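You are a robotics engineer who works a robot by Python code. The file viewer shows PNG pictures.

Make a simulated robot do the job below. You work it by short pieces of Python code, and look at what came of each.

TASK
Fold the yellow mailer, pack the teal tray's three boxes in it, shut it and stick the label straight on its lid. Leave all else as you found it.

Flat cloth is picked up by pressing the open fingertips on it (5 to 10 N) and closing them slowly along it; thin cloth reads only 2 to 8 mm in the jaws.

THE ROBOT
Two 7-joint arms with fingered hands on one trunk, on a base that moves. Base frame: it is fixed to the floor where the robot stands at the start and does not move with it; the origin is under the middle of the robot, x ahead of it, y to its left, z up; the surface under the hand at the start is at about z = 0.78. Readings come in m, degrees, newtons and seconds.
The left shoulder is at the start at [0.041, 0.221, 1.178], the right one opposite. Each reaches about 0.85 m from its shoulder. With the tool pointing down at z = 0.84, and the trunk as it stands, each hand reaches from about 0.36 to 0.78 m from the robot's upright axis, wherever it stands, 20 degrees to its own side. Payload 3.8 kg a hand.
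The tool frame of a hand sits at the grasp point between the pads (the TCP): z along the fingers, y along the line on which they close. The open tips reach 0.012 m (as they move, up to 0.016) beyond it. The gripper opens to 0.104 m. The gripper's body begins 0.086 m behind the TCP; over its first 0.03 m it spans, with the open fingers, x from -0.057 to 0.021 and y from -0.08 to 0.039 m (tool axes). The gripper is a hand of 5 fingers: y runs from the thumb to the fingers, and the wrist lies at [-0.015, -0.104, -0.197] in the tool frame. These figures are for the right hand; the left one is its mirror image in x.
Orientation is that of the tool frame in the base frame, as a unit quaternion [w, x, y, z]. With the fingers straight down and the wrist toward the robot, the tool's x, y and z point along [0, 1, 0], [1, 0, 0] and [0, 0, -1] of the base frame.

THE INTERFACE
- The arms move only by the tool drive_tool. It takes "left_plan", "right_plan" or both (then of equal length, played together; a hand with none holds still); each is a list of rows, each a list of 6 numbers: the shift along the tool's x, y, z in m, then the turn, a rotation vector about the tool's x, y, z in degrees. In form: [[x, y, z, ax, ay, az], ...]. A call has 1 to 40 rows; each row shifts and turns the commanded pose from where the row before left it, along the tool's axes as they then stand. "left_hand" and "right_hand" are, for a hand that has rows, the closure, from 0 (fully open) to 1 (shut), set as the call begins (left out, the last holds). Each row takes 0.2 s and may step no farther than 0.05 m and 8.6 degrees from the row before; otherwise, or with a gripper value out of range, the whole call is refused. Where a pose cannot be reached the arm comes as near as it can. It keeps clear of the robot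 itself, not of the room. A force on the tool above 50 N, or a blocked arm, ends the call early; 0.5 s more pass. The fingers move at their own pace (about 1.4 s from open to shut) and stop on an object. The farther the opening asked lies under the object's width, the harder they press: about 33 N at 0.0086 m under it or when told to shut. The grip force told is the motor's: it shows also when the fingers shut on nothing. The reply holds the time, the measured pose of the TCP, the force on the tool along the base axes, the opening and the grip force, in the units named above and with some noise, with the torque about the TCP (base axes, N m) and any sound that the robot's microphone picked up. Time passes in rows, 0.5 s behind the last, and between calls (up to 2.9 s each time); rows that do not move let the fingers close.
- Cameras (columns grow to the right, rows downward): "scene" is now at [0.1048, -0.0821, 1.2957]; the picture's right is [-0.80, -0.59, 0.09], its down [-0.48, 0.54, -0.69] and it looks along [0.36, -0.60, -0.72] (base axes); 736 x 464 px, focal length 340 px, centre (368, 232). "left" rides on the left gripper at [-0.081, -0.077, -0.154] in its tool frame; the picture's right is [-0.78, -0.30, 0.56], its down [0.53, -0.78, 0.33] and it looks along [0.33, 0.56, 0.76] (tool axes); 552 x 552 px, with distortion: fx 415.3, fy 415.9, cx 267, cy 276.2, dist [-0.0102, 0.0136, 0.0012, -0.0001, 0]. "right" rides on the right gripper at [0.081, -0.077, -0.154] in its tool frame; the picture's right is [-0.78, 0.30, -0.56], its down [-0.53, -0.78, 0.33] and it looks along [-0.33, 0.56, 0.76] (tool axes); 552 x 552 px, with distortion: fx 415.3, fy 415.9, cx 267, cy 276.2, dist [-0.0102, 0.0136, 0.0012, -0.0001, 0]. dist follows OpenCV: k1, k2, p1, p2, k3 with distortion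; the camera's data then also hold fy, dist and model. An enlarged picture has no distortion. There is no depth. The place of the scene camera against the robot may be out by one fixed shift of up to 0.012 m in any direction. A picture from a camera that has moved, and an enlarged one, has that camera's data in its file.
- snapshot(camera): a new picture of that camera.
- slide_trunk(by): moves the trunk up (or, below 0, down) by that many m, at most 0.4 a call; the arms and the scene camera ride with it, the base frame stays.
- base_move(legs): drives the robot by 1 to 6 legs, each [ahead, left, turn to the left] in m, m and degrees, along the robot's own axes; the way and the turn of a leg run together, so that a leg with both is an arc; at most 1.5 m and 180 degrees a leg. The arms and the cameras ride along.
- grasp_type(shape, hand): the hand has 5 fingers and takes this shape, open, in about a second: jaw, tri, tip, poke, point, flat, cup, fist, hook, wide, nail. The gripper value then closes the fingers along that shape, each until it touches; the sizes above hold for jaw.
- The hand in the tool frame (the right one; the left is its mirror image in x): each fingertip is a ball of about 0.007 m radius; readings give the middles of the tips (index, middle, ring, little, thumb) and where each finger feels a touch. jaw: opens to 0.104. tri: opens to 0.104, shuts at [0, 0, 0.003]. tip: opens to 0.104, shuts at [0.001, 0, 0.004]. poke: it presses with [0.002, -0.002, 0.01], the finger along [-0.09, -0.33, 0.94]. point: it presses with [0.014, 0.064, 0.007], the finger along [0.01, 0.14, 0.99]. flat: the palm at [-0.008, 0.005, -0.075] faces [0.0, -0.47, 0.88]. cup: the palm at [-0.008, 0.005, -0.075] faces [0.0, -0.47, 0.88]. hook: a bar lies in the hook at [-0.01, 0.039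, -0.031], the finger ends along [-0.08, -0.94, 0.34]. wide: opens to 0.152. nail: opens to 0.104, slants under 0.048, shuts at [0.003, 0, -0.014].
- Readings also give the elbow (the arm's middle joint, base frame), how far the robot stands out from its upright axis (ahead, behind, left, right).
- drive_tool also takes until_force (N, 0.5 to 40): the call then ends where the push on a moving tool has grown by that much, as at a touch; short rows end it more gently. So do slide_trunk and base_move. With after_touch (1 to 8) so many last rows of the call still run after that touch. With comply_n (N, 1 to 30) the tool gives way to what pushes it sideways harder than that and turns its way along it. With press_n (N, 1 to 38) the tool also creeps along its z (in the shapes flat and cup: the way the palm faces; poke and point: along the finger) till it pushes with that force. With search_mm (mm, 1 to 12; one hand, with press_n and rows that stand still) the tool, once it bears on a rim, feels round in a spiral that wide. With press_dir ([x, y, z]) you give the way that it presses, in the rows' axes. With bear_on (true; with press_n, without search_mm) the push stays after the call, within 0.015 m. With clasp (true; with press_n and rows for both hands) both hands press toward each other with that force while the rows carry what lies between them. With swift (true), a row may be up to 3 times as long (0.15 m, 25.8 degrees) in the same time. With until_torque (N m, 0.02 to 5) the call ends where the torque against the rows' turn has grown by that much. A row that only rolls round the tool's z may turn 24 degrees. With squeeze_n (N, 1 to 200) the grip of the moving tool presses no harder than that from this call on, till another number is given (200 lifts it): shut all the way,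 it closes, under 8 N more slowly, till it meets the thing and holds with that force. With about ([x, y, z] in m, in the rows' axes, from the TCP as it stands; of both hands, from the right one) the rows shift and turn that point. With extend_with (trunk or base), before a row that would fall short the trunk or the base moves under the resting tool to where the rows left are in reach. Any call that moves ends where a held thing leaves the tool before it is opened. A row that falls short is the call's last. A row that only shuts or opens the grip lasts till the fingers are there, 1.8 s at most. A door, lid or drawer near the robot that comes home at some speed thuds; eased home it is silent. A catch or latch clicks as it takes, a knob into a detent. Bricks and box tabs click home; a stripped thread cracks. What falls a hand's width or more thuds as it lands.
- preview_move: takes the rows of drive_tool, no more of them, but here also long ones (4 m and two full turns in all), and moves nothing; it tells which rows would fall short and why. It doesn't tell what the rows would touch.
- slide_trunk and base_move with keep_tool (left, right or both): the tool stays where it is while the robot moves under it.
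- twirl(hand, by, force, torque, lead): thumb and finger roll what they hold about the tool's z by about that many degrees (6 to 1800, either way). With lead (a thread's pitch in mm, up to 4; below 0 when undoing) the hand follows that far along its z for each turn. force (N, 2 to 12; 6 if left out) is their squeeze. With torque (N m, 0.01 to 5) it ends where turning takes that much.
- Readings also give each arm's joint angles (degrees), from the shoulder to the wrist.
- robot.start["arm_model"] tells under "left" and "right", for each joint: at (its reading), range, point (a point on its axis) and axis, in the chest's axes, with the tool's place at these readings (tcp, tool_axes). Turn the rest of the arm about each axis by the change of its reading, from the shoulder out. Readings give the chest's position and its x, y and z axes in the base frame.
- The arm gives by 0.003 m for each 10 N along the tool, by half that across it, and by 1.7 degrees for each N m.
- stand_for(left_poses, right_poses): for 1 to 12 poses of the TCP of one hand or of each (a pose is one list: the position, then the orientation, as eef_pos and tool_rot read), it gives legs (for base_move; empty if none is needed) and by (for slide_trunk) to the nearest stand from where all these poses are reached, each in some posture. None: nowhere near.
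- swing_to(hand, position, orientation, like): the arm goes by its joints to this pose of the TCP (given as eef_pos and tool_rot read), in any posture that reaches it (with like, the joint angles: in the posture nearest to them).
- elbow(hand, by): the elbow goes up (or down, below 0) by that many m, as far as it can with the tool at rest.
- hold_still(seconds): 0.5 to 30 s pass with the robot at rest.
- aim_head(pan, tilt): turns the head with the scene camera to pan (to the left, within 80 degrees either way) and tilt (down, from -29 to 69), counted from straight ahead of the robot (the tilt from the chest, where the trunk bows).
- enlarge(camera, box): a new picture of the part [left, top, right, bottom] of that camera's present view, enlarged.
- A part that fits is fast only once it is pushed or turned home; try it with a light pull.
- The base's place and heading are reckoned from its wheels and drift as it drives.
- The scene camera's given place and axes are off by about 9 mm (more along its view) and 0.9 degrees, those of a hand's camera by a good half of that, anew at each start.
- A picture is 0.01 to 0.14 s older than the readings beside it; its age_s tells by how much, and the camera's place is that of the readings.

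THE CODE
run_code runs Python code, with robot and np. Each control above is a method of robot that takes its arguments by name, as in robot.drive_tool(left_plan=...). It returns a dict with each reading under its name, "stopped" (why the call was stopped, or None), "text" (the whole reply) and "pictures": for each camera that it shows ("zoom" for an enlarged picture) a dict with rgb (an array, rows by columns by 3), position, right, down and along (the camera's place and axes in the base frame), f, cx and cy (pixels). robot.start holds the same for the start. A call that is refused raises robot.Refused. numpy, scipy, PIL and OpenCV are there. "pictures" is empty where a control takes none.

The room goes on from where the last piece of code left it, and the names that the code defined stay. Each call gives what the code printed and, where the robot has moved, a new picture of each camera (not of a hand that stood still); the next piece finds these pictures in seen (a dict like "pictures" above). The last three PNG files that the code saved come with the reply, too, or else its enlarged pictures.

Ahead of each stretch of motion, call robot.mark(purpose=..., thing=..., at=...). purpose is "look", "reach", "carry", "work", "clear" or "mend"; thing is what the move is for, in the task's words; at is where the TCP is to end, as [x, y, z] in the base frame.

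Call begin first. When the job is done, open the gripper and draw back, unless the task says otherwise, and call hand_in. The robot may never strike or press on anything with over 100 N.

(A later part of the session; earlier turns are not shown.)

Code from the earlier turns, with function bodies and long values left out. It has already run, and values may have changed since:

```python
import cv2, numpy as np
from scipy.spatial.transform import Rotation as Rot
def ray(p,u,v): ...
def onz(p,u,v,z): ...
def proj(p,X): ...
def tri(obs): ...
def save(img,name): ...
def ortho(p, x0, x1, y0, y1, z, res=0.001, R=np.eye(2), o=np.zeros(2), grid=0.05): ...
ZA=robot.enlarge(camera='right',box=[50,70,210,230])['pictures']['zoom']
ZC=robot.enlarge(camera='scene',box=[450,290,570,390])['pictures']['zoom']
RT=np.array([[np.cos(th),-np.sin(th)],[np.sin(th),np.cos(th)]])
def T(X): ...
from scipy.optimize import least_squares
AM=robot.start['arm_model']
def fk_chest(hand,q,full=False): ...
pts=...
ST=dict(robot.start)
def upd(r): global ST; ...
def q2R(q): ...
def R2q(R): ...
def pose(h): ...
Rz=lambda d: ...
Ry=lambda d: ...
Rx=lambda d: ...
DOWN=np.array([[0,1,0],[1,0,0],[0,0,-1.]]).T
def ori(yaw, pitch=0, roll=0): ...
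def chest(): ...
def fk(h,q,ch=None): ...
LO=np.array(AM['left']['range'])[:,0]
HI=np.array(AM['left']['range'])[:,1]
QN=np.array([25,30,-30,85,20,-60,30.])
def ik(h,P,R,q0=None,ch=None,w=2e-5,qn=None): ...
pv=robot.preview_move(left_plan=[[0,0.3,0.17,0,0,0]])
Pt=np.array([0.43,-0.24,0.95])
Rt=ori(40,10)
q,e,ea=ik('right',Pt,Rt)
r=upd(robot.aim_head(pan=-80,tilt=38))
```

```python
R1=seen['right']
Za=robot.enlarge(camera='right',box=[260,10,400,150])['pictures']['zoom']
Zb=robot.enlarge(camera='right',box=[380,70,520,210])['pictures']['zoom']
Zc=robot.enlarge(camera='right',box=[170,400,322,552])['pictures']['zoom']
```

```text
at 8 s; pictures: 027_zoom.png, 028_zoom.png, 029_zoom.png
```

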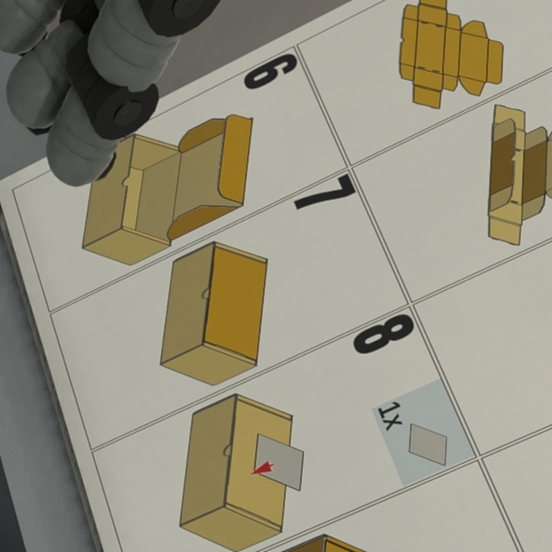

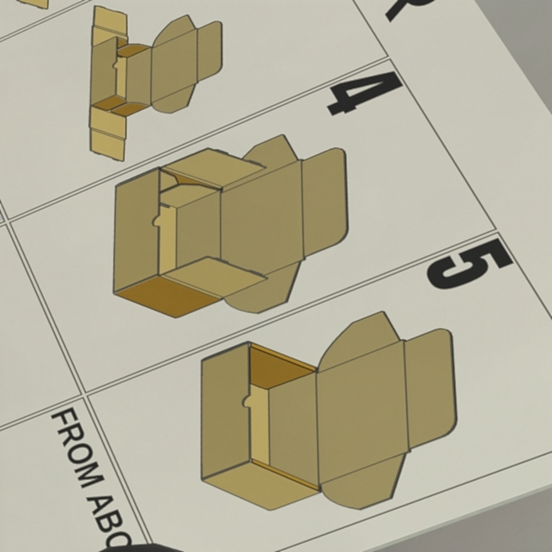

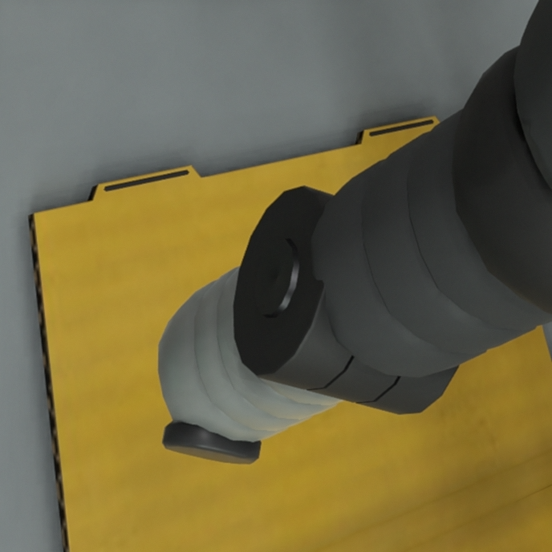

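```python
def leg_to(x,y,hd):
    x0,y0,h0=ST['robot x, y, heading']; d=hd-h0
    v=Rz(-(h0+d/2))@np.array([x-x0,y-y0,0]); k=np.sinc(np.radians(d)/2/np.pi)
    return [float(v[0]/k),float(v[1]/k),float(d)]
tx,ty=RT@np.array([0.10,-0.376])
L=leg_to(tx,ty,-20); print(L)
robot.mark(purpose='reach',thing='yellow mailer',at=[0.28,-0.76,0.95])
r=upd(robot.aim_head(pan=0,tilt=42))
r=upd(robot.base_move(legs=[L])); print(r['text'])
```

```text
[0.033683794380314054, -0.3926320278305069, -20.0]
time: 12.7
left_eef_pos: [0.4648, -0.5722, 0.9633]
left_tool_rot: [0.0, 0.811, 0.585, -0.001]
left_ft_force: [-0.6, 0.2, 0.7]
left_wrist_torque: [-0.02, 0.01, 0.0]
left_gripper_width: 0.1035
left_grasp_force: 0.1
left_shape: jaw
left_fingertips: [[-0.0061, 0.058, 0.0033], [0.0112, 0.0593, 0.0043], [0.0276, 0.0594, 0.0001], [0.0436, 0.0568, -0.0184], [0.0001, -0.0593, 0.0022]]
left_joint angles: [50.9, 5.7, -43.4, 101.2, 9.6, -102.8, 45.1]
left_elbow: [0.2902, -0.2598, 0.9838]
right_eef_pos: [0.3009, -0.7583, 0.9499]
right_tool_rot: [0.05, 0.561, 0.824, 0.071]
right_ft_force: [-0.1, -0.3, -0.1]
right_wrist_torque: [0.0, 0.0, 0.01]
right_gripper_width: 0.1038
right_grasp_force: 0.0
right_shape: jaw
right_fingertips: [[0.0058, 0.0575, 0.0037], [-0.0105, 0.0581, 0.0041], [-0.0281, 0.0586, 0.0002], [-0.043, 0.057, -0.0195], [0.0005, -0.0589, 0.0022]]
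right_joint angles: [3.1, 42.9, 11.8, 129.4, 66.3, -76.8, -15.7]
right_elbow: [-0.1096, -0.8157, 0.9657]
trunk travel left (down, up): [-0.254, 0.202]
robot x, y, heading: [-0.0273, -0.3914, -18.5]
stands out: [0.603, 0.355, 0.347, 0.5]
chest position: [-0.0305, -0.3947, 1.1826]
chest axes: [[0.9432, -0.3143, -0.1079], [0.3161, 0.9487, -0.0011], [0.1027, -0.0331, 0.9942]]
head pan, tilt: [0.0, 42.0]
at 13 s; pictures: scene, right, left
```

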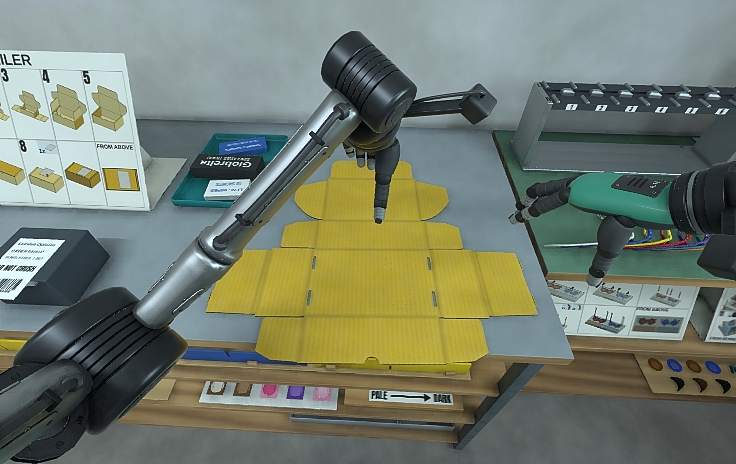

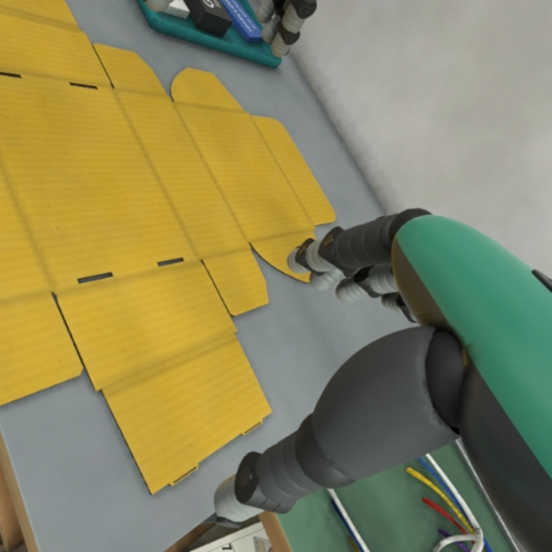

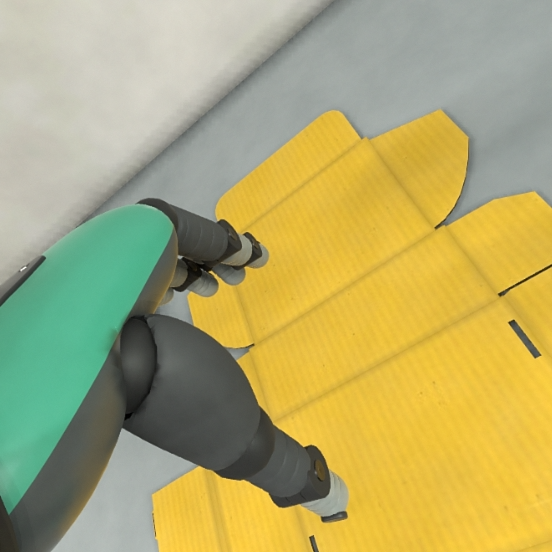

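```python
P2=dict(seen)
def zoom(cam,box): return robot.enlarge(camera=cam,box=[int(x) for x in box])['pictures']['zoom']
A1=zoom('scene',[360,150,560,380])
A2=zoom('right',[30,210,330,510])
A3=zoom('left',[292,90,552,370])
```

```text
at 13 s; pictures: 033_zoom.png, 034_zoom.png, 035_zoom.png
```

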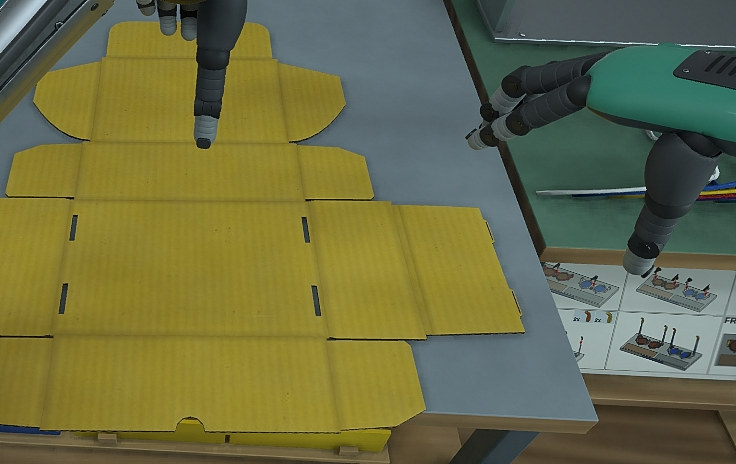

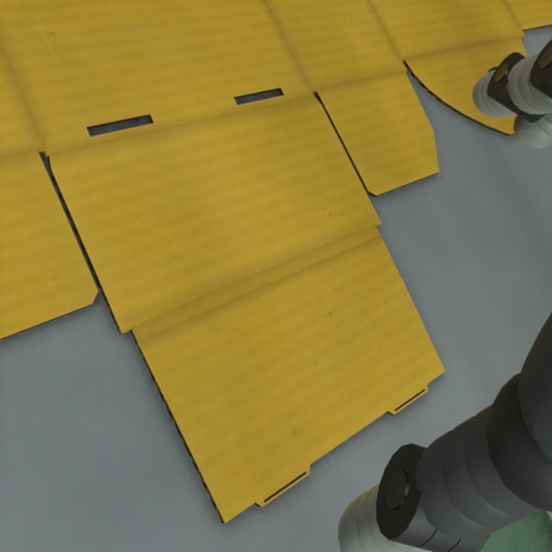

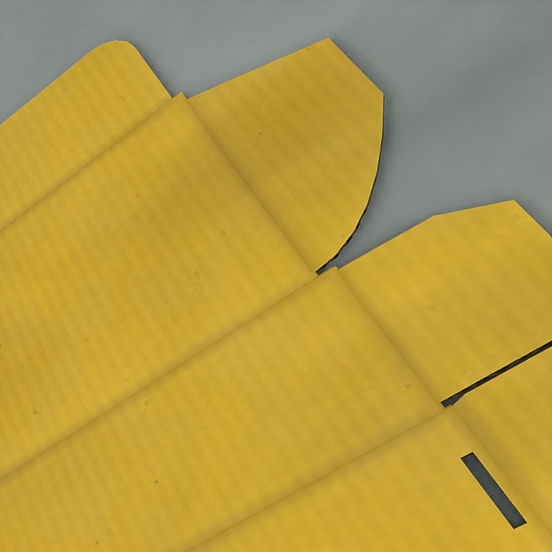

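```python
B1=zoom('scene',[190,150,390,380])
B2=zoom('right',[0,0,290,290])
B3=zoom('left',[130,300,382,552])
```

```text
at 13 s; pictures: 036_zoom.png, 037_zoom.png, 038_zoom.png
```

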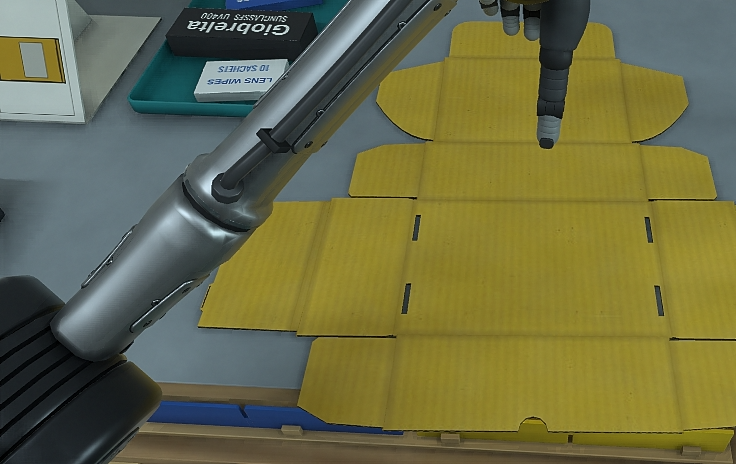

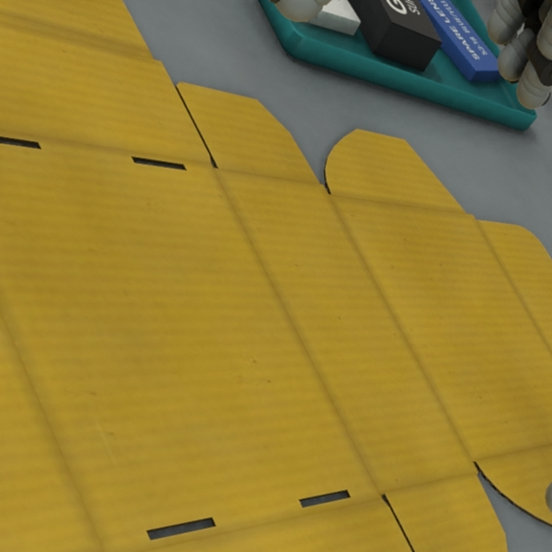

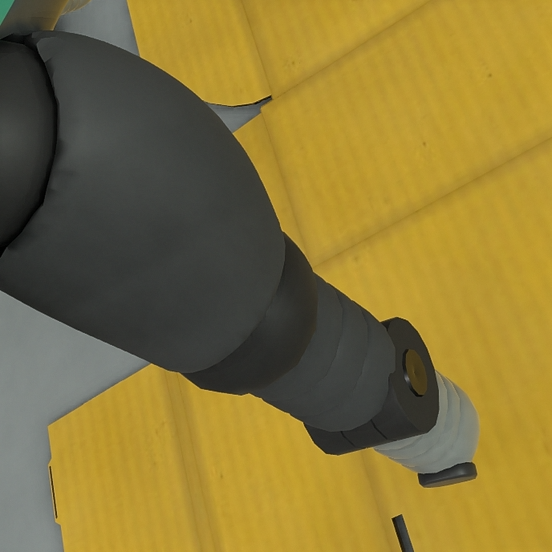

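```python
def tips(h,st=None):
    st=st or ST
    P=np.array(st[h+'_eef_pos']);R=q2R(st[h+'_tool_rot']); return P+np.array(st[h+'_fingertips'])@R.T
def draw_tips(p,hands=('left','right'),img=None):
    img=np.ascontiguousarray(p['rgb']).copy() if img is None else img
    for h in hands:
        X=tips(h); uv=proj(p,X); d=(X-p['position'])@p['along']
        for (u,v),dd in zip(uv,d):
            if dd>0.02: cv2.circle(img,(int(u*16),int(v*16)),int(16*p['f']*0.007/dd),(255,0,0),1,cv2.LINE_AA,4)
    return img
C1=zoom('scene',[330,130,420,240]);C2=zoom('scene',[500,180,620,300])
save(np.vstack([draw_tips(C1),draw_tips(C2)]),'t1.png')
C3=zoom('right',[270,220,390,340]);C4=zoom('right',[195,440,295,540])
save(np.hstack([draw_tips(C3),draw_tips(C4)]),'t2.png')
C5=zoom('left',[160,210,280,330]);C6=zoom('left',[270,440,370,540])
save(np.hstack([draw_tips(C5),draw_tips(C6)]),'t3.png')
for nm,c,h in(('C1',C1,'left'),('C2',C2,'right'),('C3',C3,'right'),('C4',C4,'right'),('C5',C5,'left'),('C6',C6,'left')): print(nm,proj(c,tips(h)).round(0).tolist())
```

```text
C1 [[386.0, 150.0], [340.0, 151.0], [297.0, 141.0], [252.0, 104.0], [376.0, 372.0]]
C2 [[186.0, 152.0], [211.0, 130.0], [243.0, 101.0], [298.0, 51.0], [484.0, 381.0]]
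C3 [[74.0, 168.0], [178.0, 241.0], [308.0, 306.0], [517.0, 332.0], [-252.0, 1266.0]]
C4 [[503.0, -1011.0], [628.0, -923.0], [784.0, -845.0], [1035.0, -815.0], [112.0, 308.0]]
C5 [[392.0, 204.0], [284.0, 279.0], [160.0, 340.0], [-47.0, 380.0], [710.0, 1321.0]]
C6 [[-137.0, -1022.0], [-267.0, -932.0], [-415.0, -858.0], [-664.0, -810.0], [245.0, 318.0]]
at 13 s; pictures: t1.png, t2.png, t3.png
```

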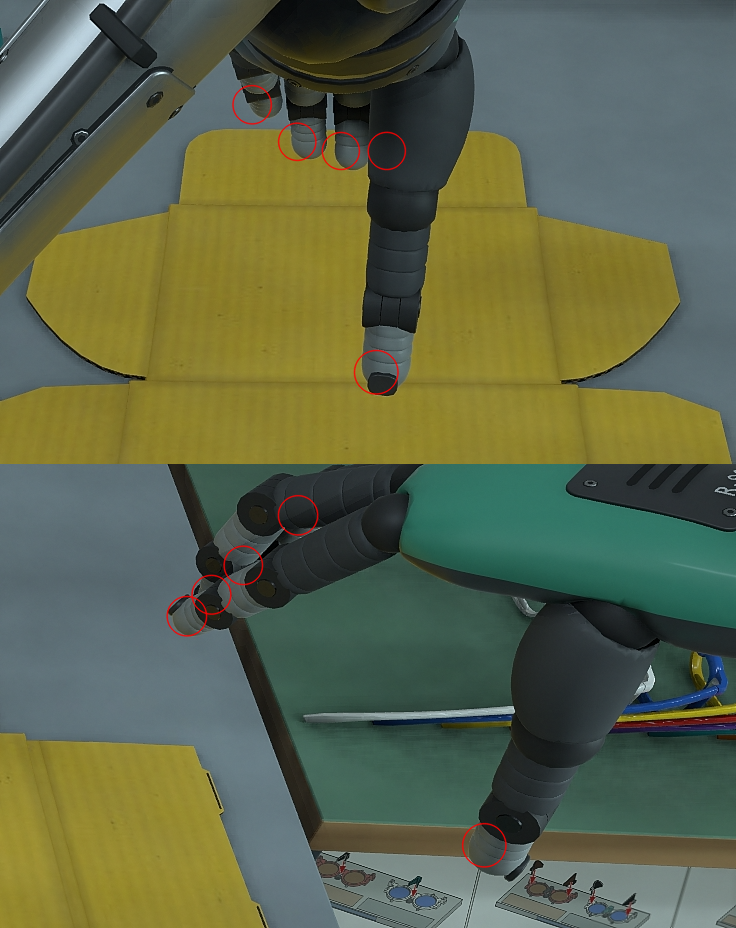

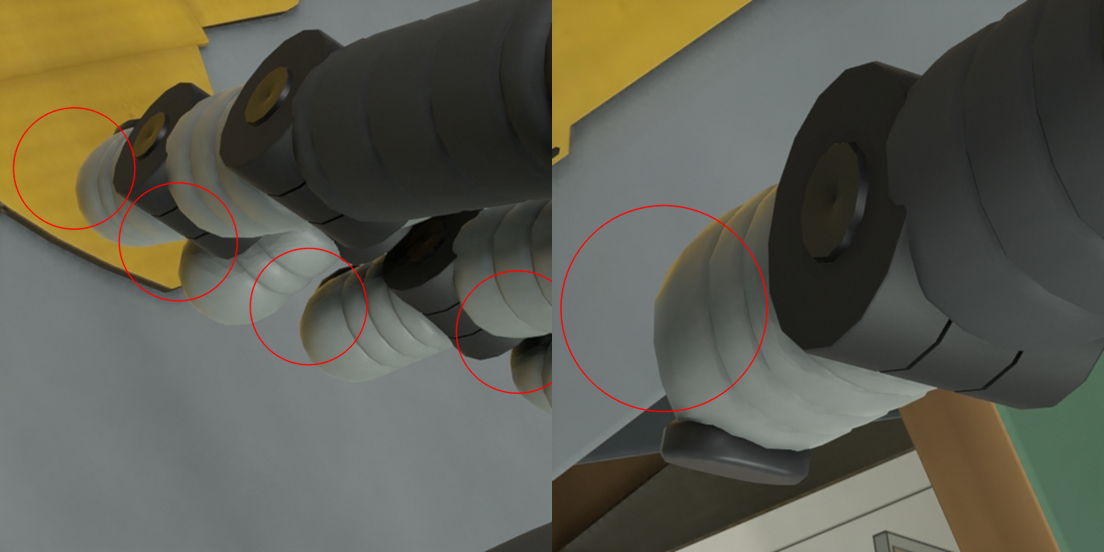

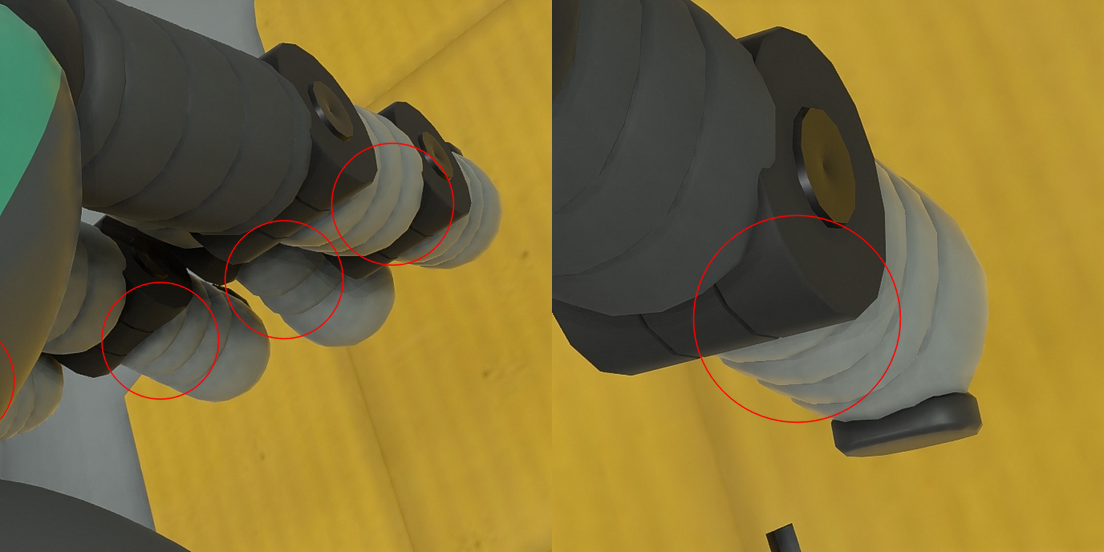

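```python
CAL={c:np.zeros(6) for c in('scene','left','right')}
def cal(p,cam,c=None):
    c=CAL[cam] if c is None else c
    M=np.array([p['right'],p['down'],p['along']],float).T
    U,_,Vt=np.linalg.svd(M); M=U@Vt
    M2=M@Rot.from_rotvec(c[3:]).as_matrix()
    q=dict(p); q['position']=np.array(p['position'])+M@c[:3]; q['right'],q['down'],q['along']=M2.T; return q
s,Rr,Ll='scene','right','left'
OBS={
'RinFar':[(A1,s,480,208),(A2,Rr,445,371)],
'RinNear':[(A1,s,524,331),(A2,Rr,225,521)],
'RoutNear':[(A1,s,426,339),(A2,Rr,122,333)],
'RoutFar':[(A1,s,390,201),(A2,Rr,381,224)],
'RslotFar':[(A1,s,306,229.5),(A2,Rr,259,96.3),(A3,Ll,493.3,490.3)],
'RslotNear':[(A1,s,316.3,300.5),(A2,Rr,119.8,125)],
'LslotFar':[(A1,s,73.5,227.5),(B2,Rr,158.8,163)],
'RearB1':[(C1,s,720,410),(A2,Rr,439,172),(A3,Ll,514,200)],
'RearB2':[(C1,s,664,392),(A2,Rr,435,132),(A3,Ll,433,216)],
'Rwing2':[(C1,s,680,301),(A2,Rr,513,134),(A3,Ll,383,93)],
'Rwing1':[(C1,s,667,244),(A3,Ll,330,38)],
'lidR':[(C1,s,537,208),(A3,Ll,181,93),(C3,Rr,208,42)],
'lidL':[(C1,s,170,205),(B2,Rr,473,215)],
'Lwing2':[(C1,s,27,296),(B2,Rr,358,129)],
'LearB1':[(A1,s,15,153),(B2,Rr,258,99)],
'LearB2':[(C1,s,44,387),(B2,Rr,291,134)],
'LoutFar':[(B1,s,332,198),(B2,Rr,160,61)],
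'RearF':[(A1,s,410,345),(A2,Rr,93,303)],
'backRtop':[(C1,s,577,385),(A3,Ll,335,267)],
'backLtop':[(C1,s,130,380),(B2,Rr,322,183),(B3,Ll,261,108)],
}
tl,tr=tips('left'),tips('right')
KN=[(C3,Rr,134,189,tr[0]),(C3,Rr,236,270,tr[1]),(C3,Rr,356,326,tr[2]),(C4,Rr,205,335,tr[4]),
(C5,Ll,445,212,tl[0]),(C5,Ll,340,292,tl[1]),(C5,Ll,214,347,tl[2]),(C6,Ll,333,320,tl[4]),
(C1,s,350,151,tl[1]),(C1,s,309,141,tl[2]),(C1,s,263,100,tl[3]),(C1,s,383,371,tl[4]),(C2,s,188,153,tr[0]),(C2,s,490,388,tr[4])]
OBS['old_innear']=[(ZA,Rr,56,187),(ZC,s,157,354),(Zc,Rr,34,214)]
for k,o in pts.items() if isinstance(pts,dict) else []:
    if k not in('inner near tip','wing tip','wing 2','lid corner','ear corner'): OBS['old_'+k]=[(o[0][0],Rr,o[0][1],o[0][2]),(o[1][0],s,o[1][1],o[1][2])]
def BA(OBS,KN):
    names=list(OBS); cams=['scene','left','right']
    X0=np.array([tri([(cal(p,c),u,v) for p,c,u,v in OBS[n]])[0] for n in names])
    def f(x):
        C={c:x[6*i:6*i+6] for i,c in enumerate(cams)}; X=x[18:].reshape(-1,3); res=[]
        for i,c in enumerate(cams):
            k=1 if c=='scene' else 0.6
            res+=list(C[c][:3]/(0.007*k))+list(C[c][3:]/np.radians(0.6*k))
        for n,Xi in zip(names,X):
            for p,c,u,v in OBS[n]:
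                q=cal(p,c,C[c]); d=(Xi-q['position'])@q['along']
                sg=np.hypot(1.0,0.0003*p['f']/d)
                res+=list((proj(q,Xi)[0]-[u,v])/sg)
        for p,c,u,v,Xi in KN:
            q=cal(p,c,C[c]); d=(Xi-q['position'])@q['along']
            res+=list((proj(q,Xi)[0]-[u,v])/(0.001*p['f']/d))
        return np.array(res)
    so=least_squares(f,np.r_[np.concatenate([CAL[c] for c in cams]),X0.ravel()],loss='soft_l1',x_scale=0.01)
    for i,c in enumerate(cams): CAL[c]=so.x[6*i:6*i+6]; print(c,(CAL[c][:3]*1000).round(1),np.degrees(CAL[c][3:]).round(2))
    r_=f(so.x); print('rms',np.sqrt(np.mean(r_**2)),'max',abs(r_).max())
    return dict(zip(names,so.x[18:].reshape(-1,3)))
XP=BA(OBS,KN)
for n,X in XP.items(): print(n,X,T(X))
```

```text
scene [2.5 7.1 0.2] [ 0.72 -0.51 -0.78]
left [-6.6 -1.2 -2.9] [ 0.08  0.15 -0.11]
right [-6.1 -2.3 -2. ] [ 0.07 -0.25 -0.36]
rms 0.4813618546279096 max 2.115061800253203
RinFar [ 0.4063 -0.8338  0.7835] [ 0.667  -0.6446  0.7835]
RinNear [ 0.2841 -0.794   0.782 ] [ 0.5385 -0.649   0.782 ]
RoutNear [ 0.3031 -0.7148  0.7794] [ 0.5293 -0.5681  0.7794]
RoutFar [ 0.4429 -0.7602  0.7774] [ 0.6762 -0.5629  0.7774]
RslotFar [ 0.4343 -0.6674  0.7798] [ 0.6364 -0.4786  0.7798]
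RslotNear [ 0.3618 -0.644   0.781 ] [ 0.5603 -0.4814  0.781 ]
LslotFar [ 0.5014 -0.4629  0.7792] [ 0.6295 -0.2635  0.7792]
RearB1 [ 0.5026 -0.7642  0.7793] [ 0.7337 -0.5462  0.7793]
RearB2 [ 0.524  -0.745   0.7773] [ 0.7472 -0.5208  0.7773]
Rwing2 [ 0.5819 -0.783   0.7781] [ 0.8146 -0.5368  0.7781]
Rwing1 [ 0.6264 -0.7979  0.7769] [ 0.8615 -0.5355  0.7769]
lidR [ 0.6774 -0.7415  0.7763] [ 0.8902 -0.465   0.7763]
lidL [ 0.7424 -0.5452  0.7757] [ 0.8841 -0.2584  0.7757]
Lwing2 [ 0.6886 -0.4557  0.7773] [ 0.8029 -0.1927  0.7773]
LearB1 [ 0.6139 -0.425   0.7788] [ 0.7222 -0.1894  0.7788]
LearB2 [ 0.6194 -0.4529  0.777 ] [ 0.737  -0.2137  0.777 ]
LoutFar [ 0.5614 -0.3924  0.7783] [ 0.6618 -0.1767  0.7783]
RearF [ 0.3017 -0.6987  0.7812] [ 0.5224 -0.5534  0.7812]
backRtop [ 0.5408 -0.7056  0.778 ] [ 0.7495 -0.478   0.778 ]
backLtop [ 0.6083 -0.4943  0.7793] [ 0.7407 -0.2564  0.7793]
old_innear [ 0.4548 -0.2704  0.7815] [ 0.5198 -0.0985  0.7815]
at 13 s; pictures: none, as the robot has not moved
```

```python
# box frame: x away from robot, y left, origin base centre, z = world z
d=XP['LslotFar']-XP['RslotFar']; BH=np.degrees(np.arctan2(d[1],d[0]))-90
BO=(XP['RslotFar']+XP['RslotNear'])/2+d/2; BO[2]=0
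print(BH,BO)
def W(X): return np.array(X,float)@Rz(BH).T+BO
def Bx(X): return (np.array(X,float)-BO)@Rz(BH)
for n,X in XP.items(): print(n,Bx(X))
def orthoB(p,cam,x0,x1,y0,y1,z,res=0.0005,grid=0.02): return ortho(cal(p,cam),x0,x1,y0,y1,z,res,Rz(BH)[:2,:2],BO[:2],grid)
save(orthoB(A1,'scene',-0.17,0.37,-0.33,0.15,0.779),'o1.png')
save(orthoB(P2['right'],'right',-0.17,0.37,-0.33,0.15,0.779),'o2.png')
print(Bx([ST['robot x, y, heading'][0],ST['robot x, y, heading'][1],0]))
```

```text
-18.16707807148667 [ 0.4316 -0.5535  0.    ]
RinFar [ 0.0634 -0.2743  0.7835]
RinNear [-0.0652 -0.2746  0.782 ]
RoutNear [-0.0718 -0.1934  0.7794]
RoutFar [ 0.0752 -0.193   0.7774]
RslotFar [ 0.0381 -0.1074  0.7798]
RslotNear [-0.0381 -0.1078  0.781 ]
LslotFar [0.0381 0.1078 0.7792]
RearB1 [ 0.1331 -0.1781  0.7793]
RearB2 [ 0.1475 -0.1532  0.7773]
Rwing2 [ 0.2144 -0.1713  0.7781]
Rwing1 [ 0.2613 -0.1715  0.7769]
lidR [ 0.2922 -0.102   0.7763]
lidL [0.2927 0.1048 0.7757]
Lwing2 [0.2137 0.173  0.7773]
LearB1 [0.1331 0.1789 0.7788]
LearB2 [0.1471 0.1541 0.777 ]
LoutFar [0.0731 0.1935 0.7783]
RearF [-0.0782 -0.1785  0.7812]
backRtop [ 0.1512 -0.1105  0.778 ]
backLtop [0.1495 0.1113 0.7793]
old_innear [-0.0663  0.2762  0.7815]
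[-0.4866  0.0109  0.    ]
at 13 s; pictures: o1.png, o2.png
```

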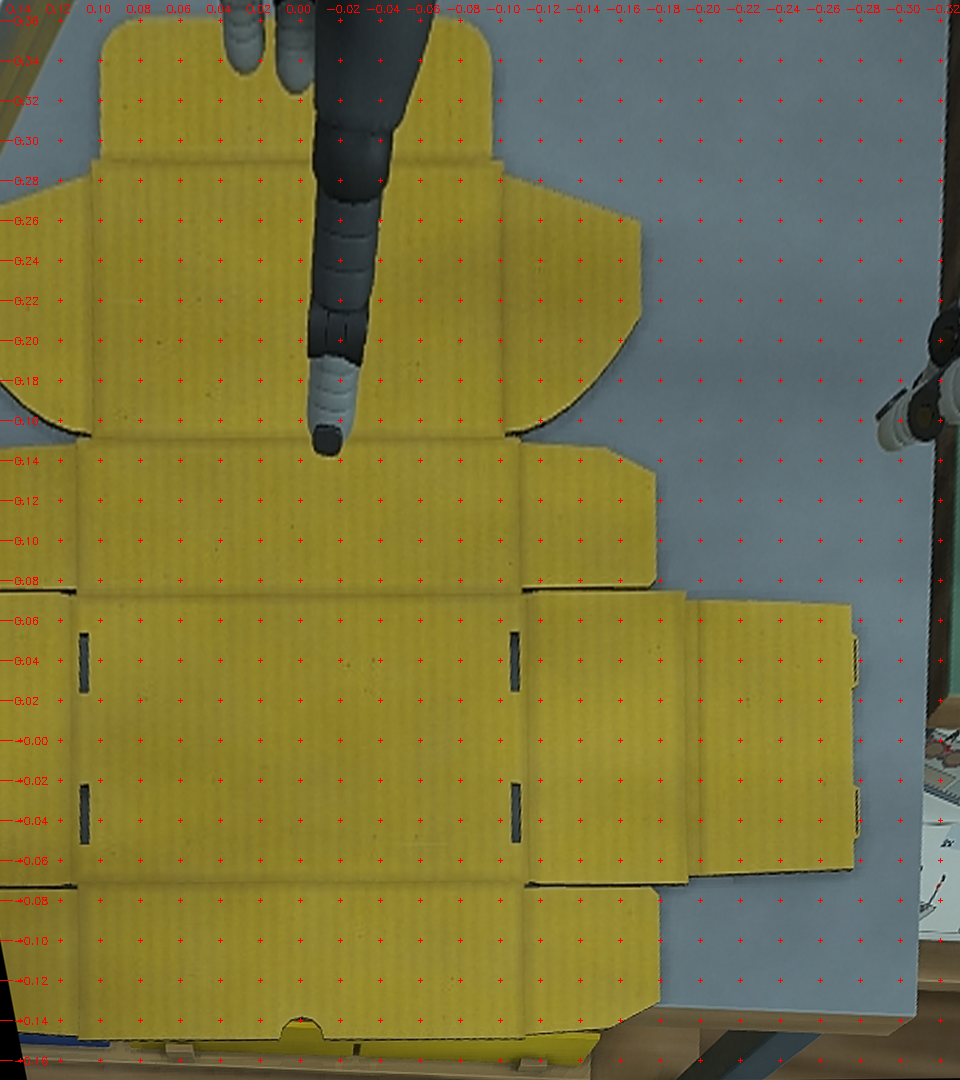

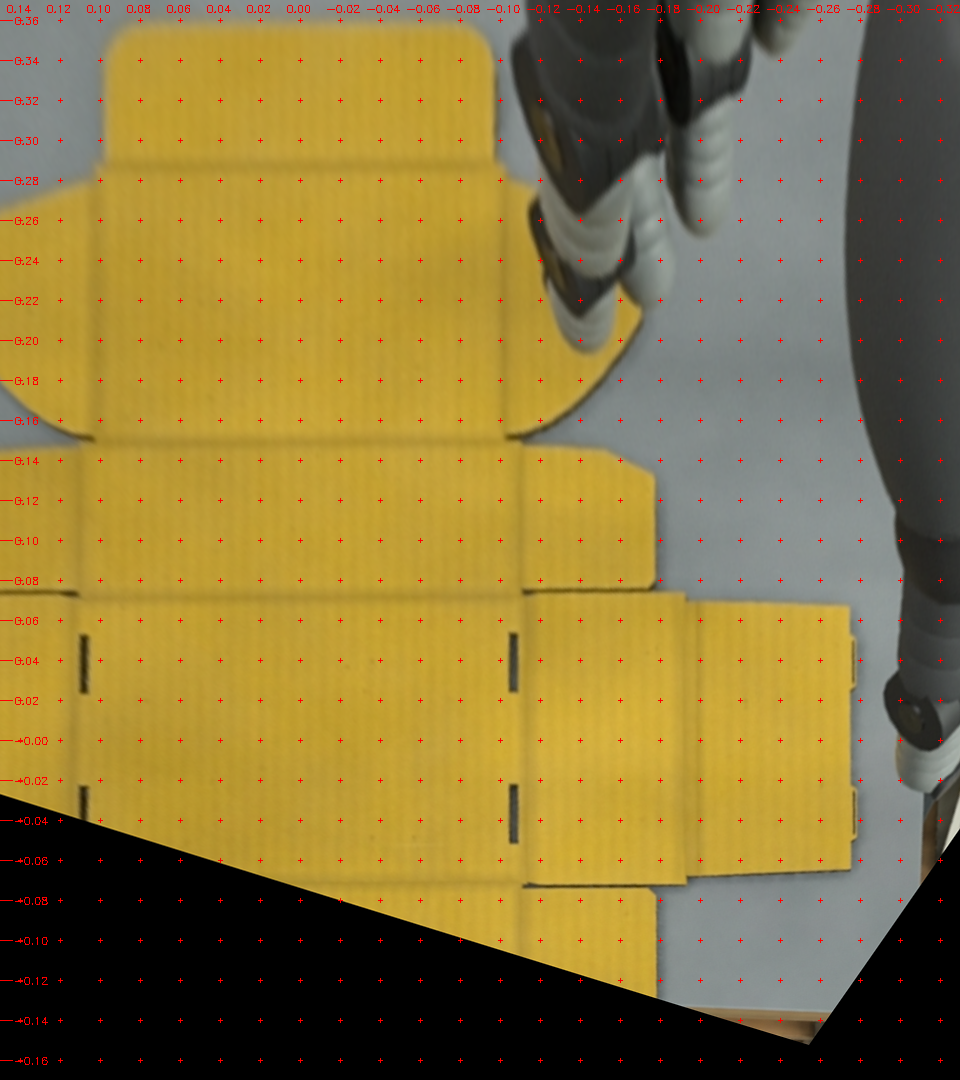

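```python
robot.mark(purpose='reach',thing='yellow mailer',at=W([-0.15,-0.06,0.79]).tolist())
r=upd(robot.grasp_type(shape='nail',hand='right')); print(r['right_fingertips'],r['right_gripper_width'])
r=upd(robot.grasp_type(shape='point',hand='left')); print(r['left_fingertips'],r['left_gripper_width'])
D1=zoom('scene',[490,150,660,300])
```

```text
[[-0.0003, 0.058, 0.0019], [-0.0089, -0.004, -0.0461], [-0.0253, -0.0071, -0.0534], [-0.0374, -0.0088, -0.0539], [0.0005, -0.0589, 0.0022]] 0.0977
[[-0.0139, 0.0619, 0.0017], [0.0098, -0.0081, -0.052], [0.0251, -0.0098, -0.059], [0.0371, -0.0107, -0.0599], [-0.0199, 0.0337, -0.0275]] 0.0
at 15 s; pictures: scene, right, left, 047_zoom.png
```

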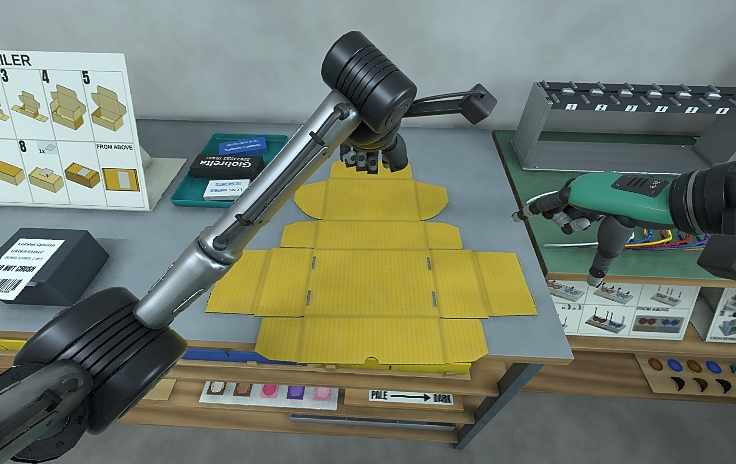

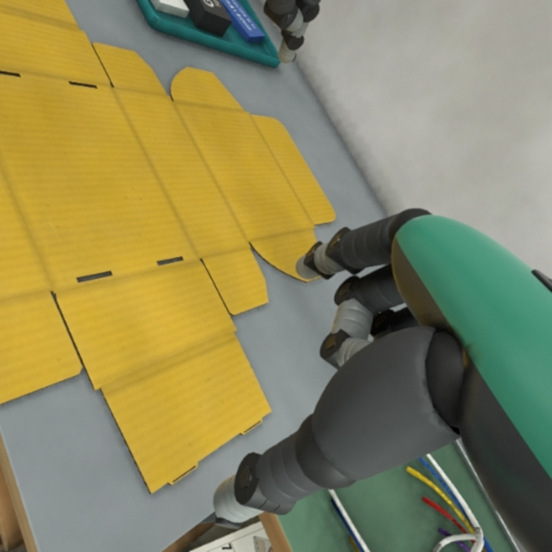

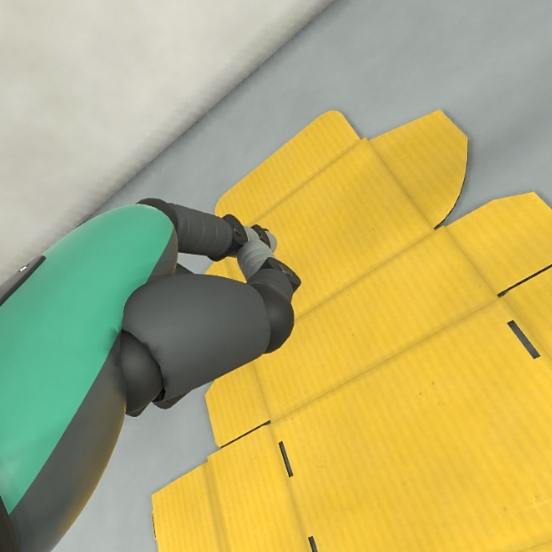

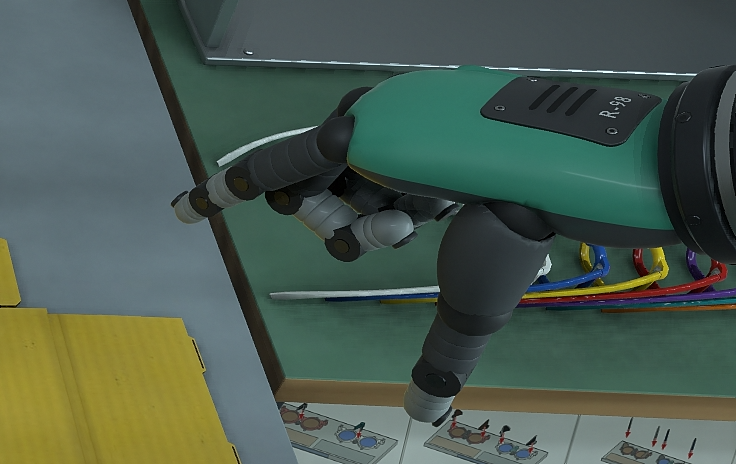

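```python
def planeview(p,cam,O,e1,e2,r1,r2,res=0.0004,grid=0.02):
    # right = e1, down = e2
    A=np.arange(r1[0],r1[1],res);B=np.arange(r2[0],r2[1],res); aa,bb=np.meshgrid(A,B)
    X=O+aa.reshape(-1,1)*e1+bb.reshape(-1,1)*e2
    uv=proj(cal(p,cam),X).astype(np.float32)
    img=np.ascontiguousarray(cv2.remap(p['rgb'],uv[:,0].reshape(aa.shape),uv[:,1].reshape(aa.shape),cv2.INTER_CUBIC))
    for a in np.arange(np.ceil(r1[0]/grid)*grid,r1[1],grid):
        j=int((a-r1[0])/res); cv2.putText(img,'%.2f'%a,(j-14,12),0,0.35,(255,0,0),1)
        for b in np.arange(np.ceil(r2[0]/grid)*grid,r2[1],grid):
            i=int((b-r2[0])/res); cv2.drawMarker(img,(j,i),(255,0,0),cv2.MARKER_CROSS,5,1); cv2.putText(img,'%.2f'%b,(0,i+4),0,0.35,(255,0,0),1)
    return img
P,R=pose('right')
print('view dir in tool',(P-cal(D1,'scene')['position'])@R)
save(planeview(D1,'scene',P+0.006*R[:,0],R[:,1],R[:,2],(-0.14,0.1),(-0.2,0.03)),'h1.png')
E1=zoom('right',[280,200,440,380])
```

```text
view dir in tool [-0.3675  0.0108  0.3442]
at 17 s; pictures: h1.png
```

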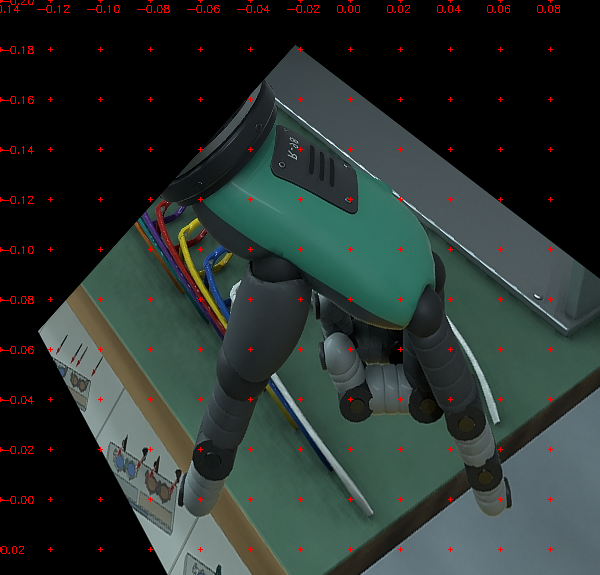

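```python
def tric(o): return tri([(cal(p,c),u,v) for p,c,u,v in o])
E2=zoom('right',[200,300,480,552])
save(np.hstack([E1['rgb'],E2['rgb']]),'h2.png')
```

```text
at 19 s; pictures: h2.png
```

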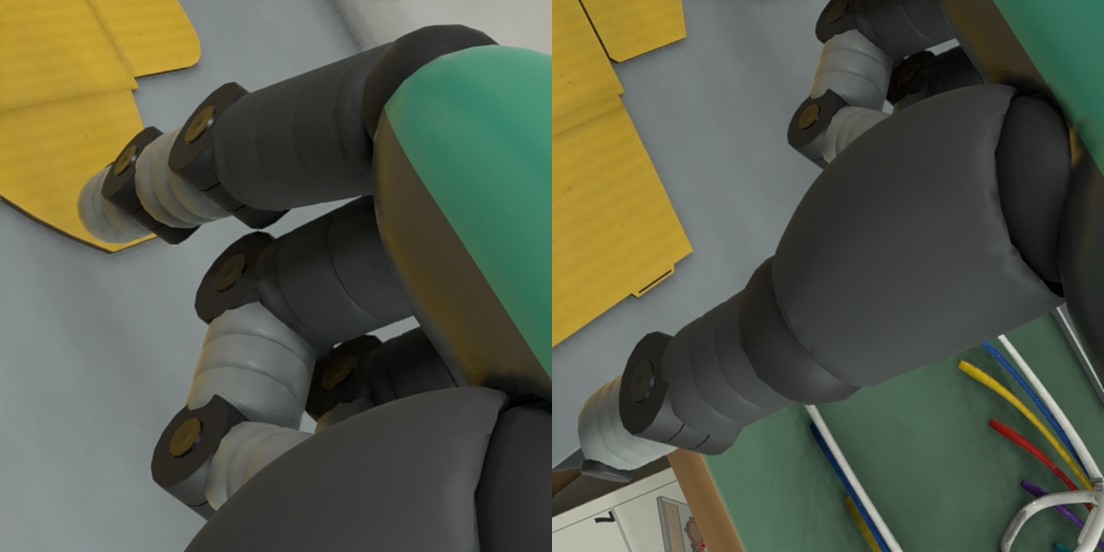

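```python
P,R=pose('right')
for n,o in {'idx DIP':[(D1,s,202,203),(E1,Rr,125,158)],'idx PIP':[(D1,s,241,184),(E1,Rr,200,123)],'mid PIP':[(D1,s,282,199),(E1,Rr,230,271)],'mid DIP':[(D1,s,342,246),(E1,Rr,184,436)],'thumb IP':[(D1,s,436,378),(E2,Rr,90,381)],'thumbMCP':[(D1,s,470,303),(E2,Rr,255,330)],'thumbCMC':[(D1,s,507,215),(E2,Rr,500,190)],'idxMCP':[(D1,s,340,143),(E1,Rr,430,95)]}.items():
    X,e=tric(o); print(n,(X-P)@R,np.round(e,4))
```

```text
idx DIP [ 0.0079  0.0533 -0.0107] [0.0004 0.0004]
idx PIP [ 0.0112  0.0453 -0.0346] [0.0004 0.0004]
mid PIP [-0.005   0.0316 -0.0279] [0.0002 0.0002]
mid DIP [-0.0039  0.0025 -0.029 ] [0.0005 0.0005]
thumb IP [ 0.0089 -0.0551 -0.0189] [0.0009 0.0009]
thumbMCP [-0.002  -0.0425 -0.046 ] [0.0011 0.0011]
thumbCMC [ 0.0021 -0.0269 -0.0894] [0.0011 0.0011]
idxMCP [ 0.0098  0.0278 -0.0765] [0.0003 0.0003]
at 19 s; pictures: none, as the robot has not moved
```

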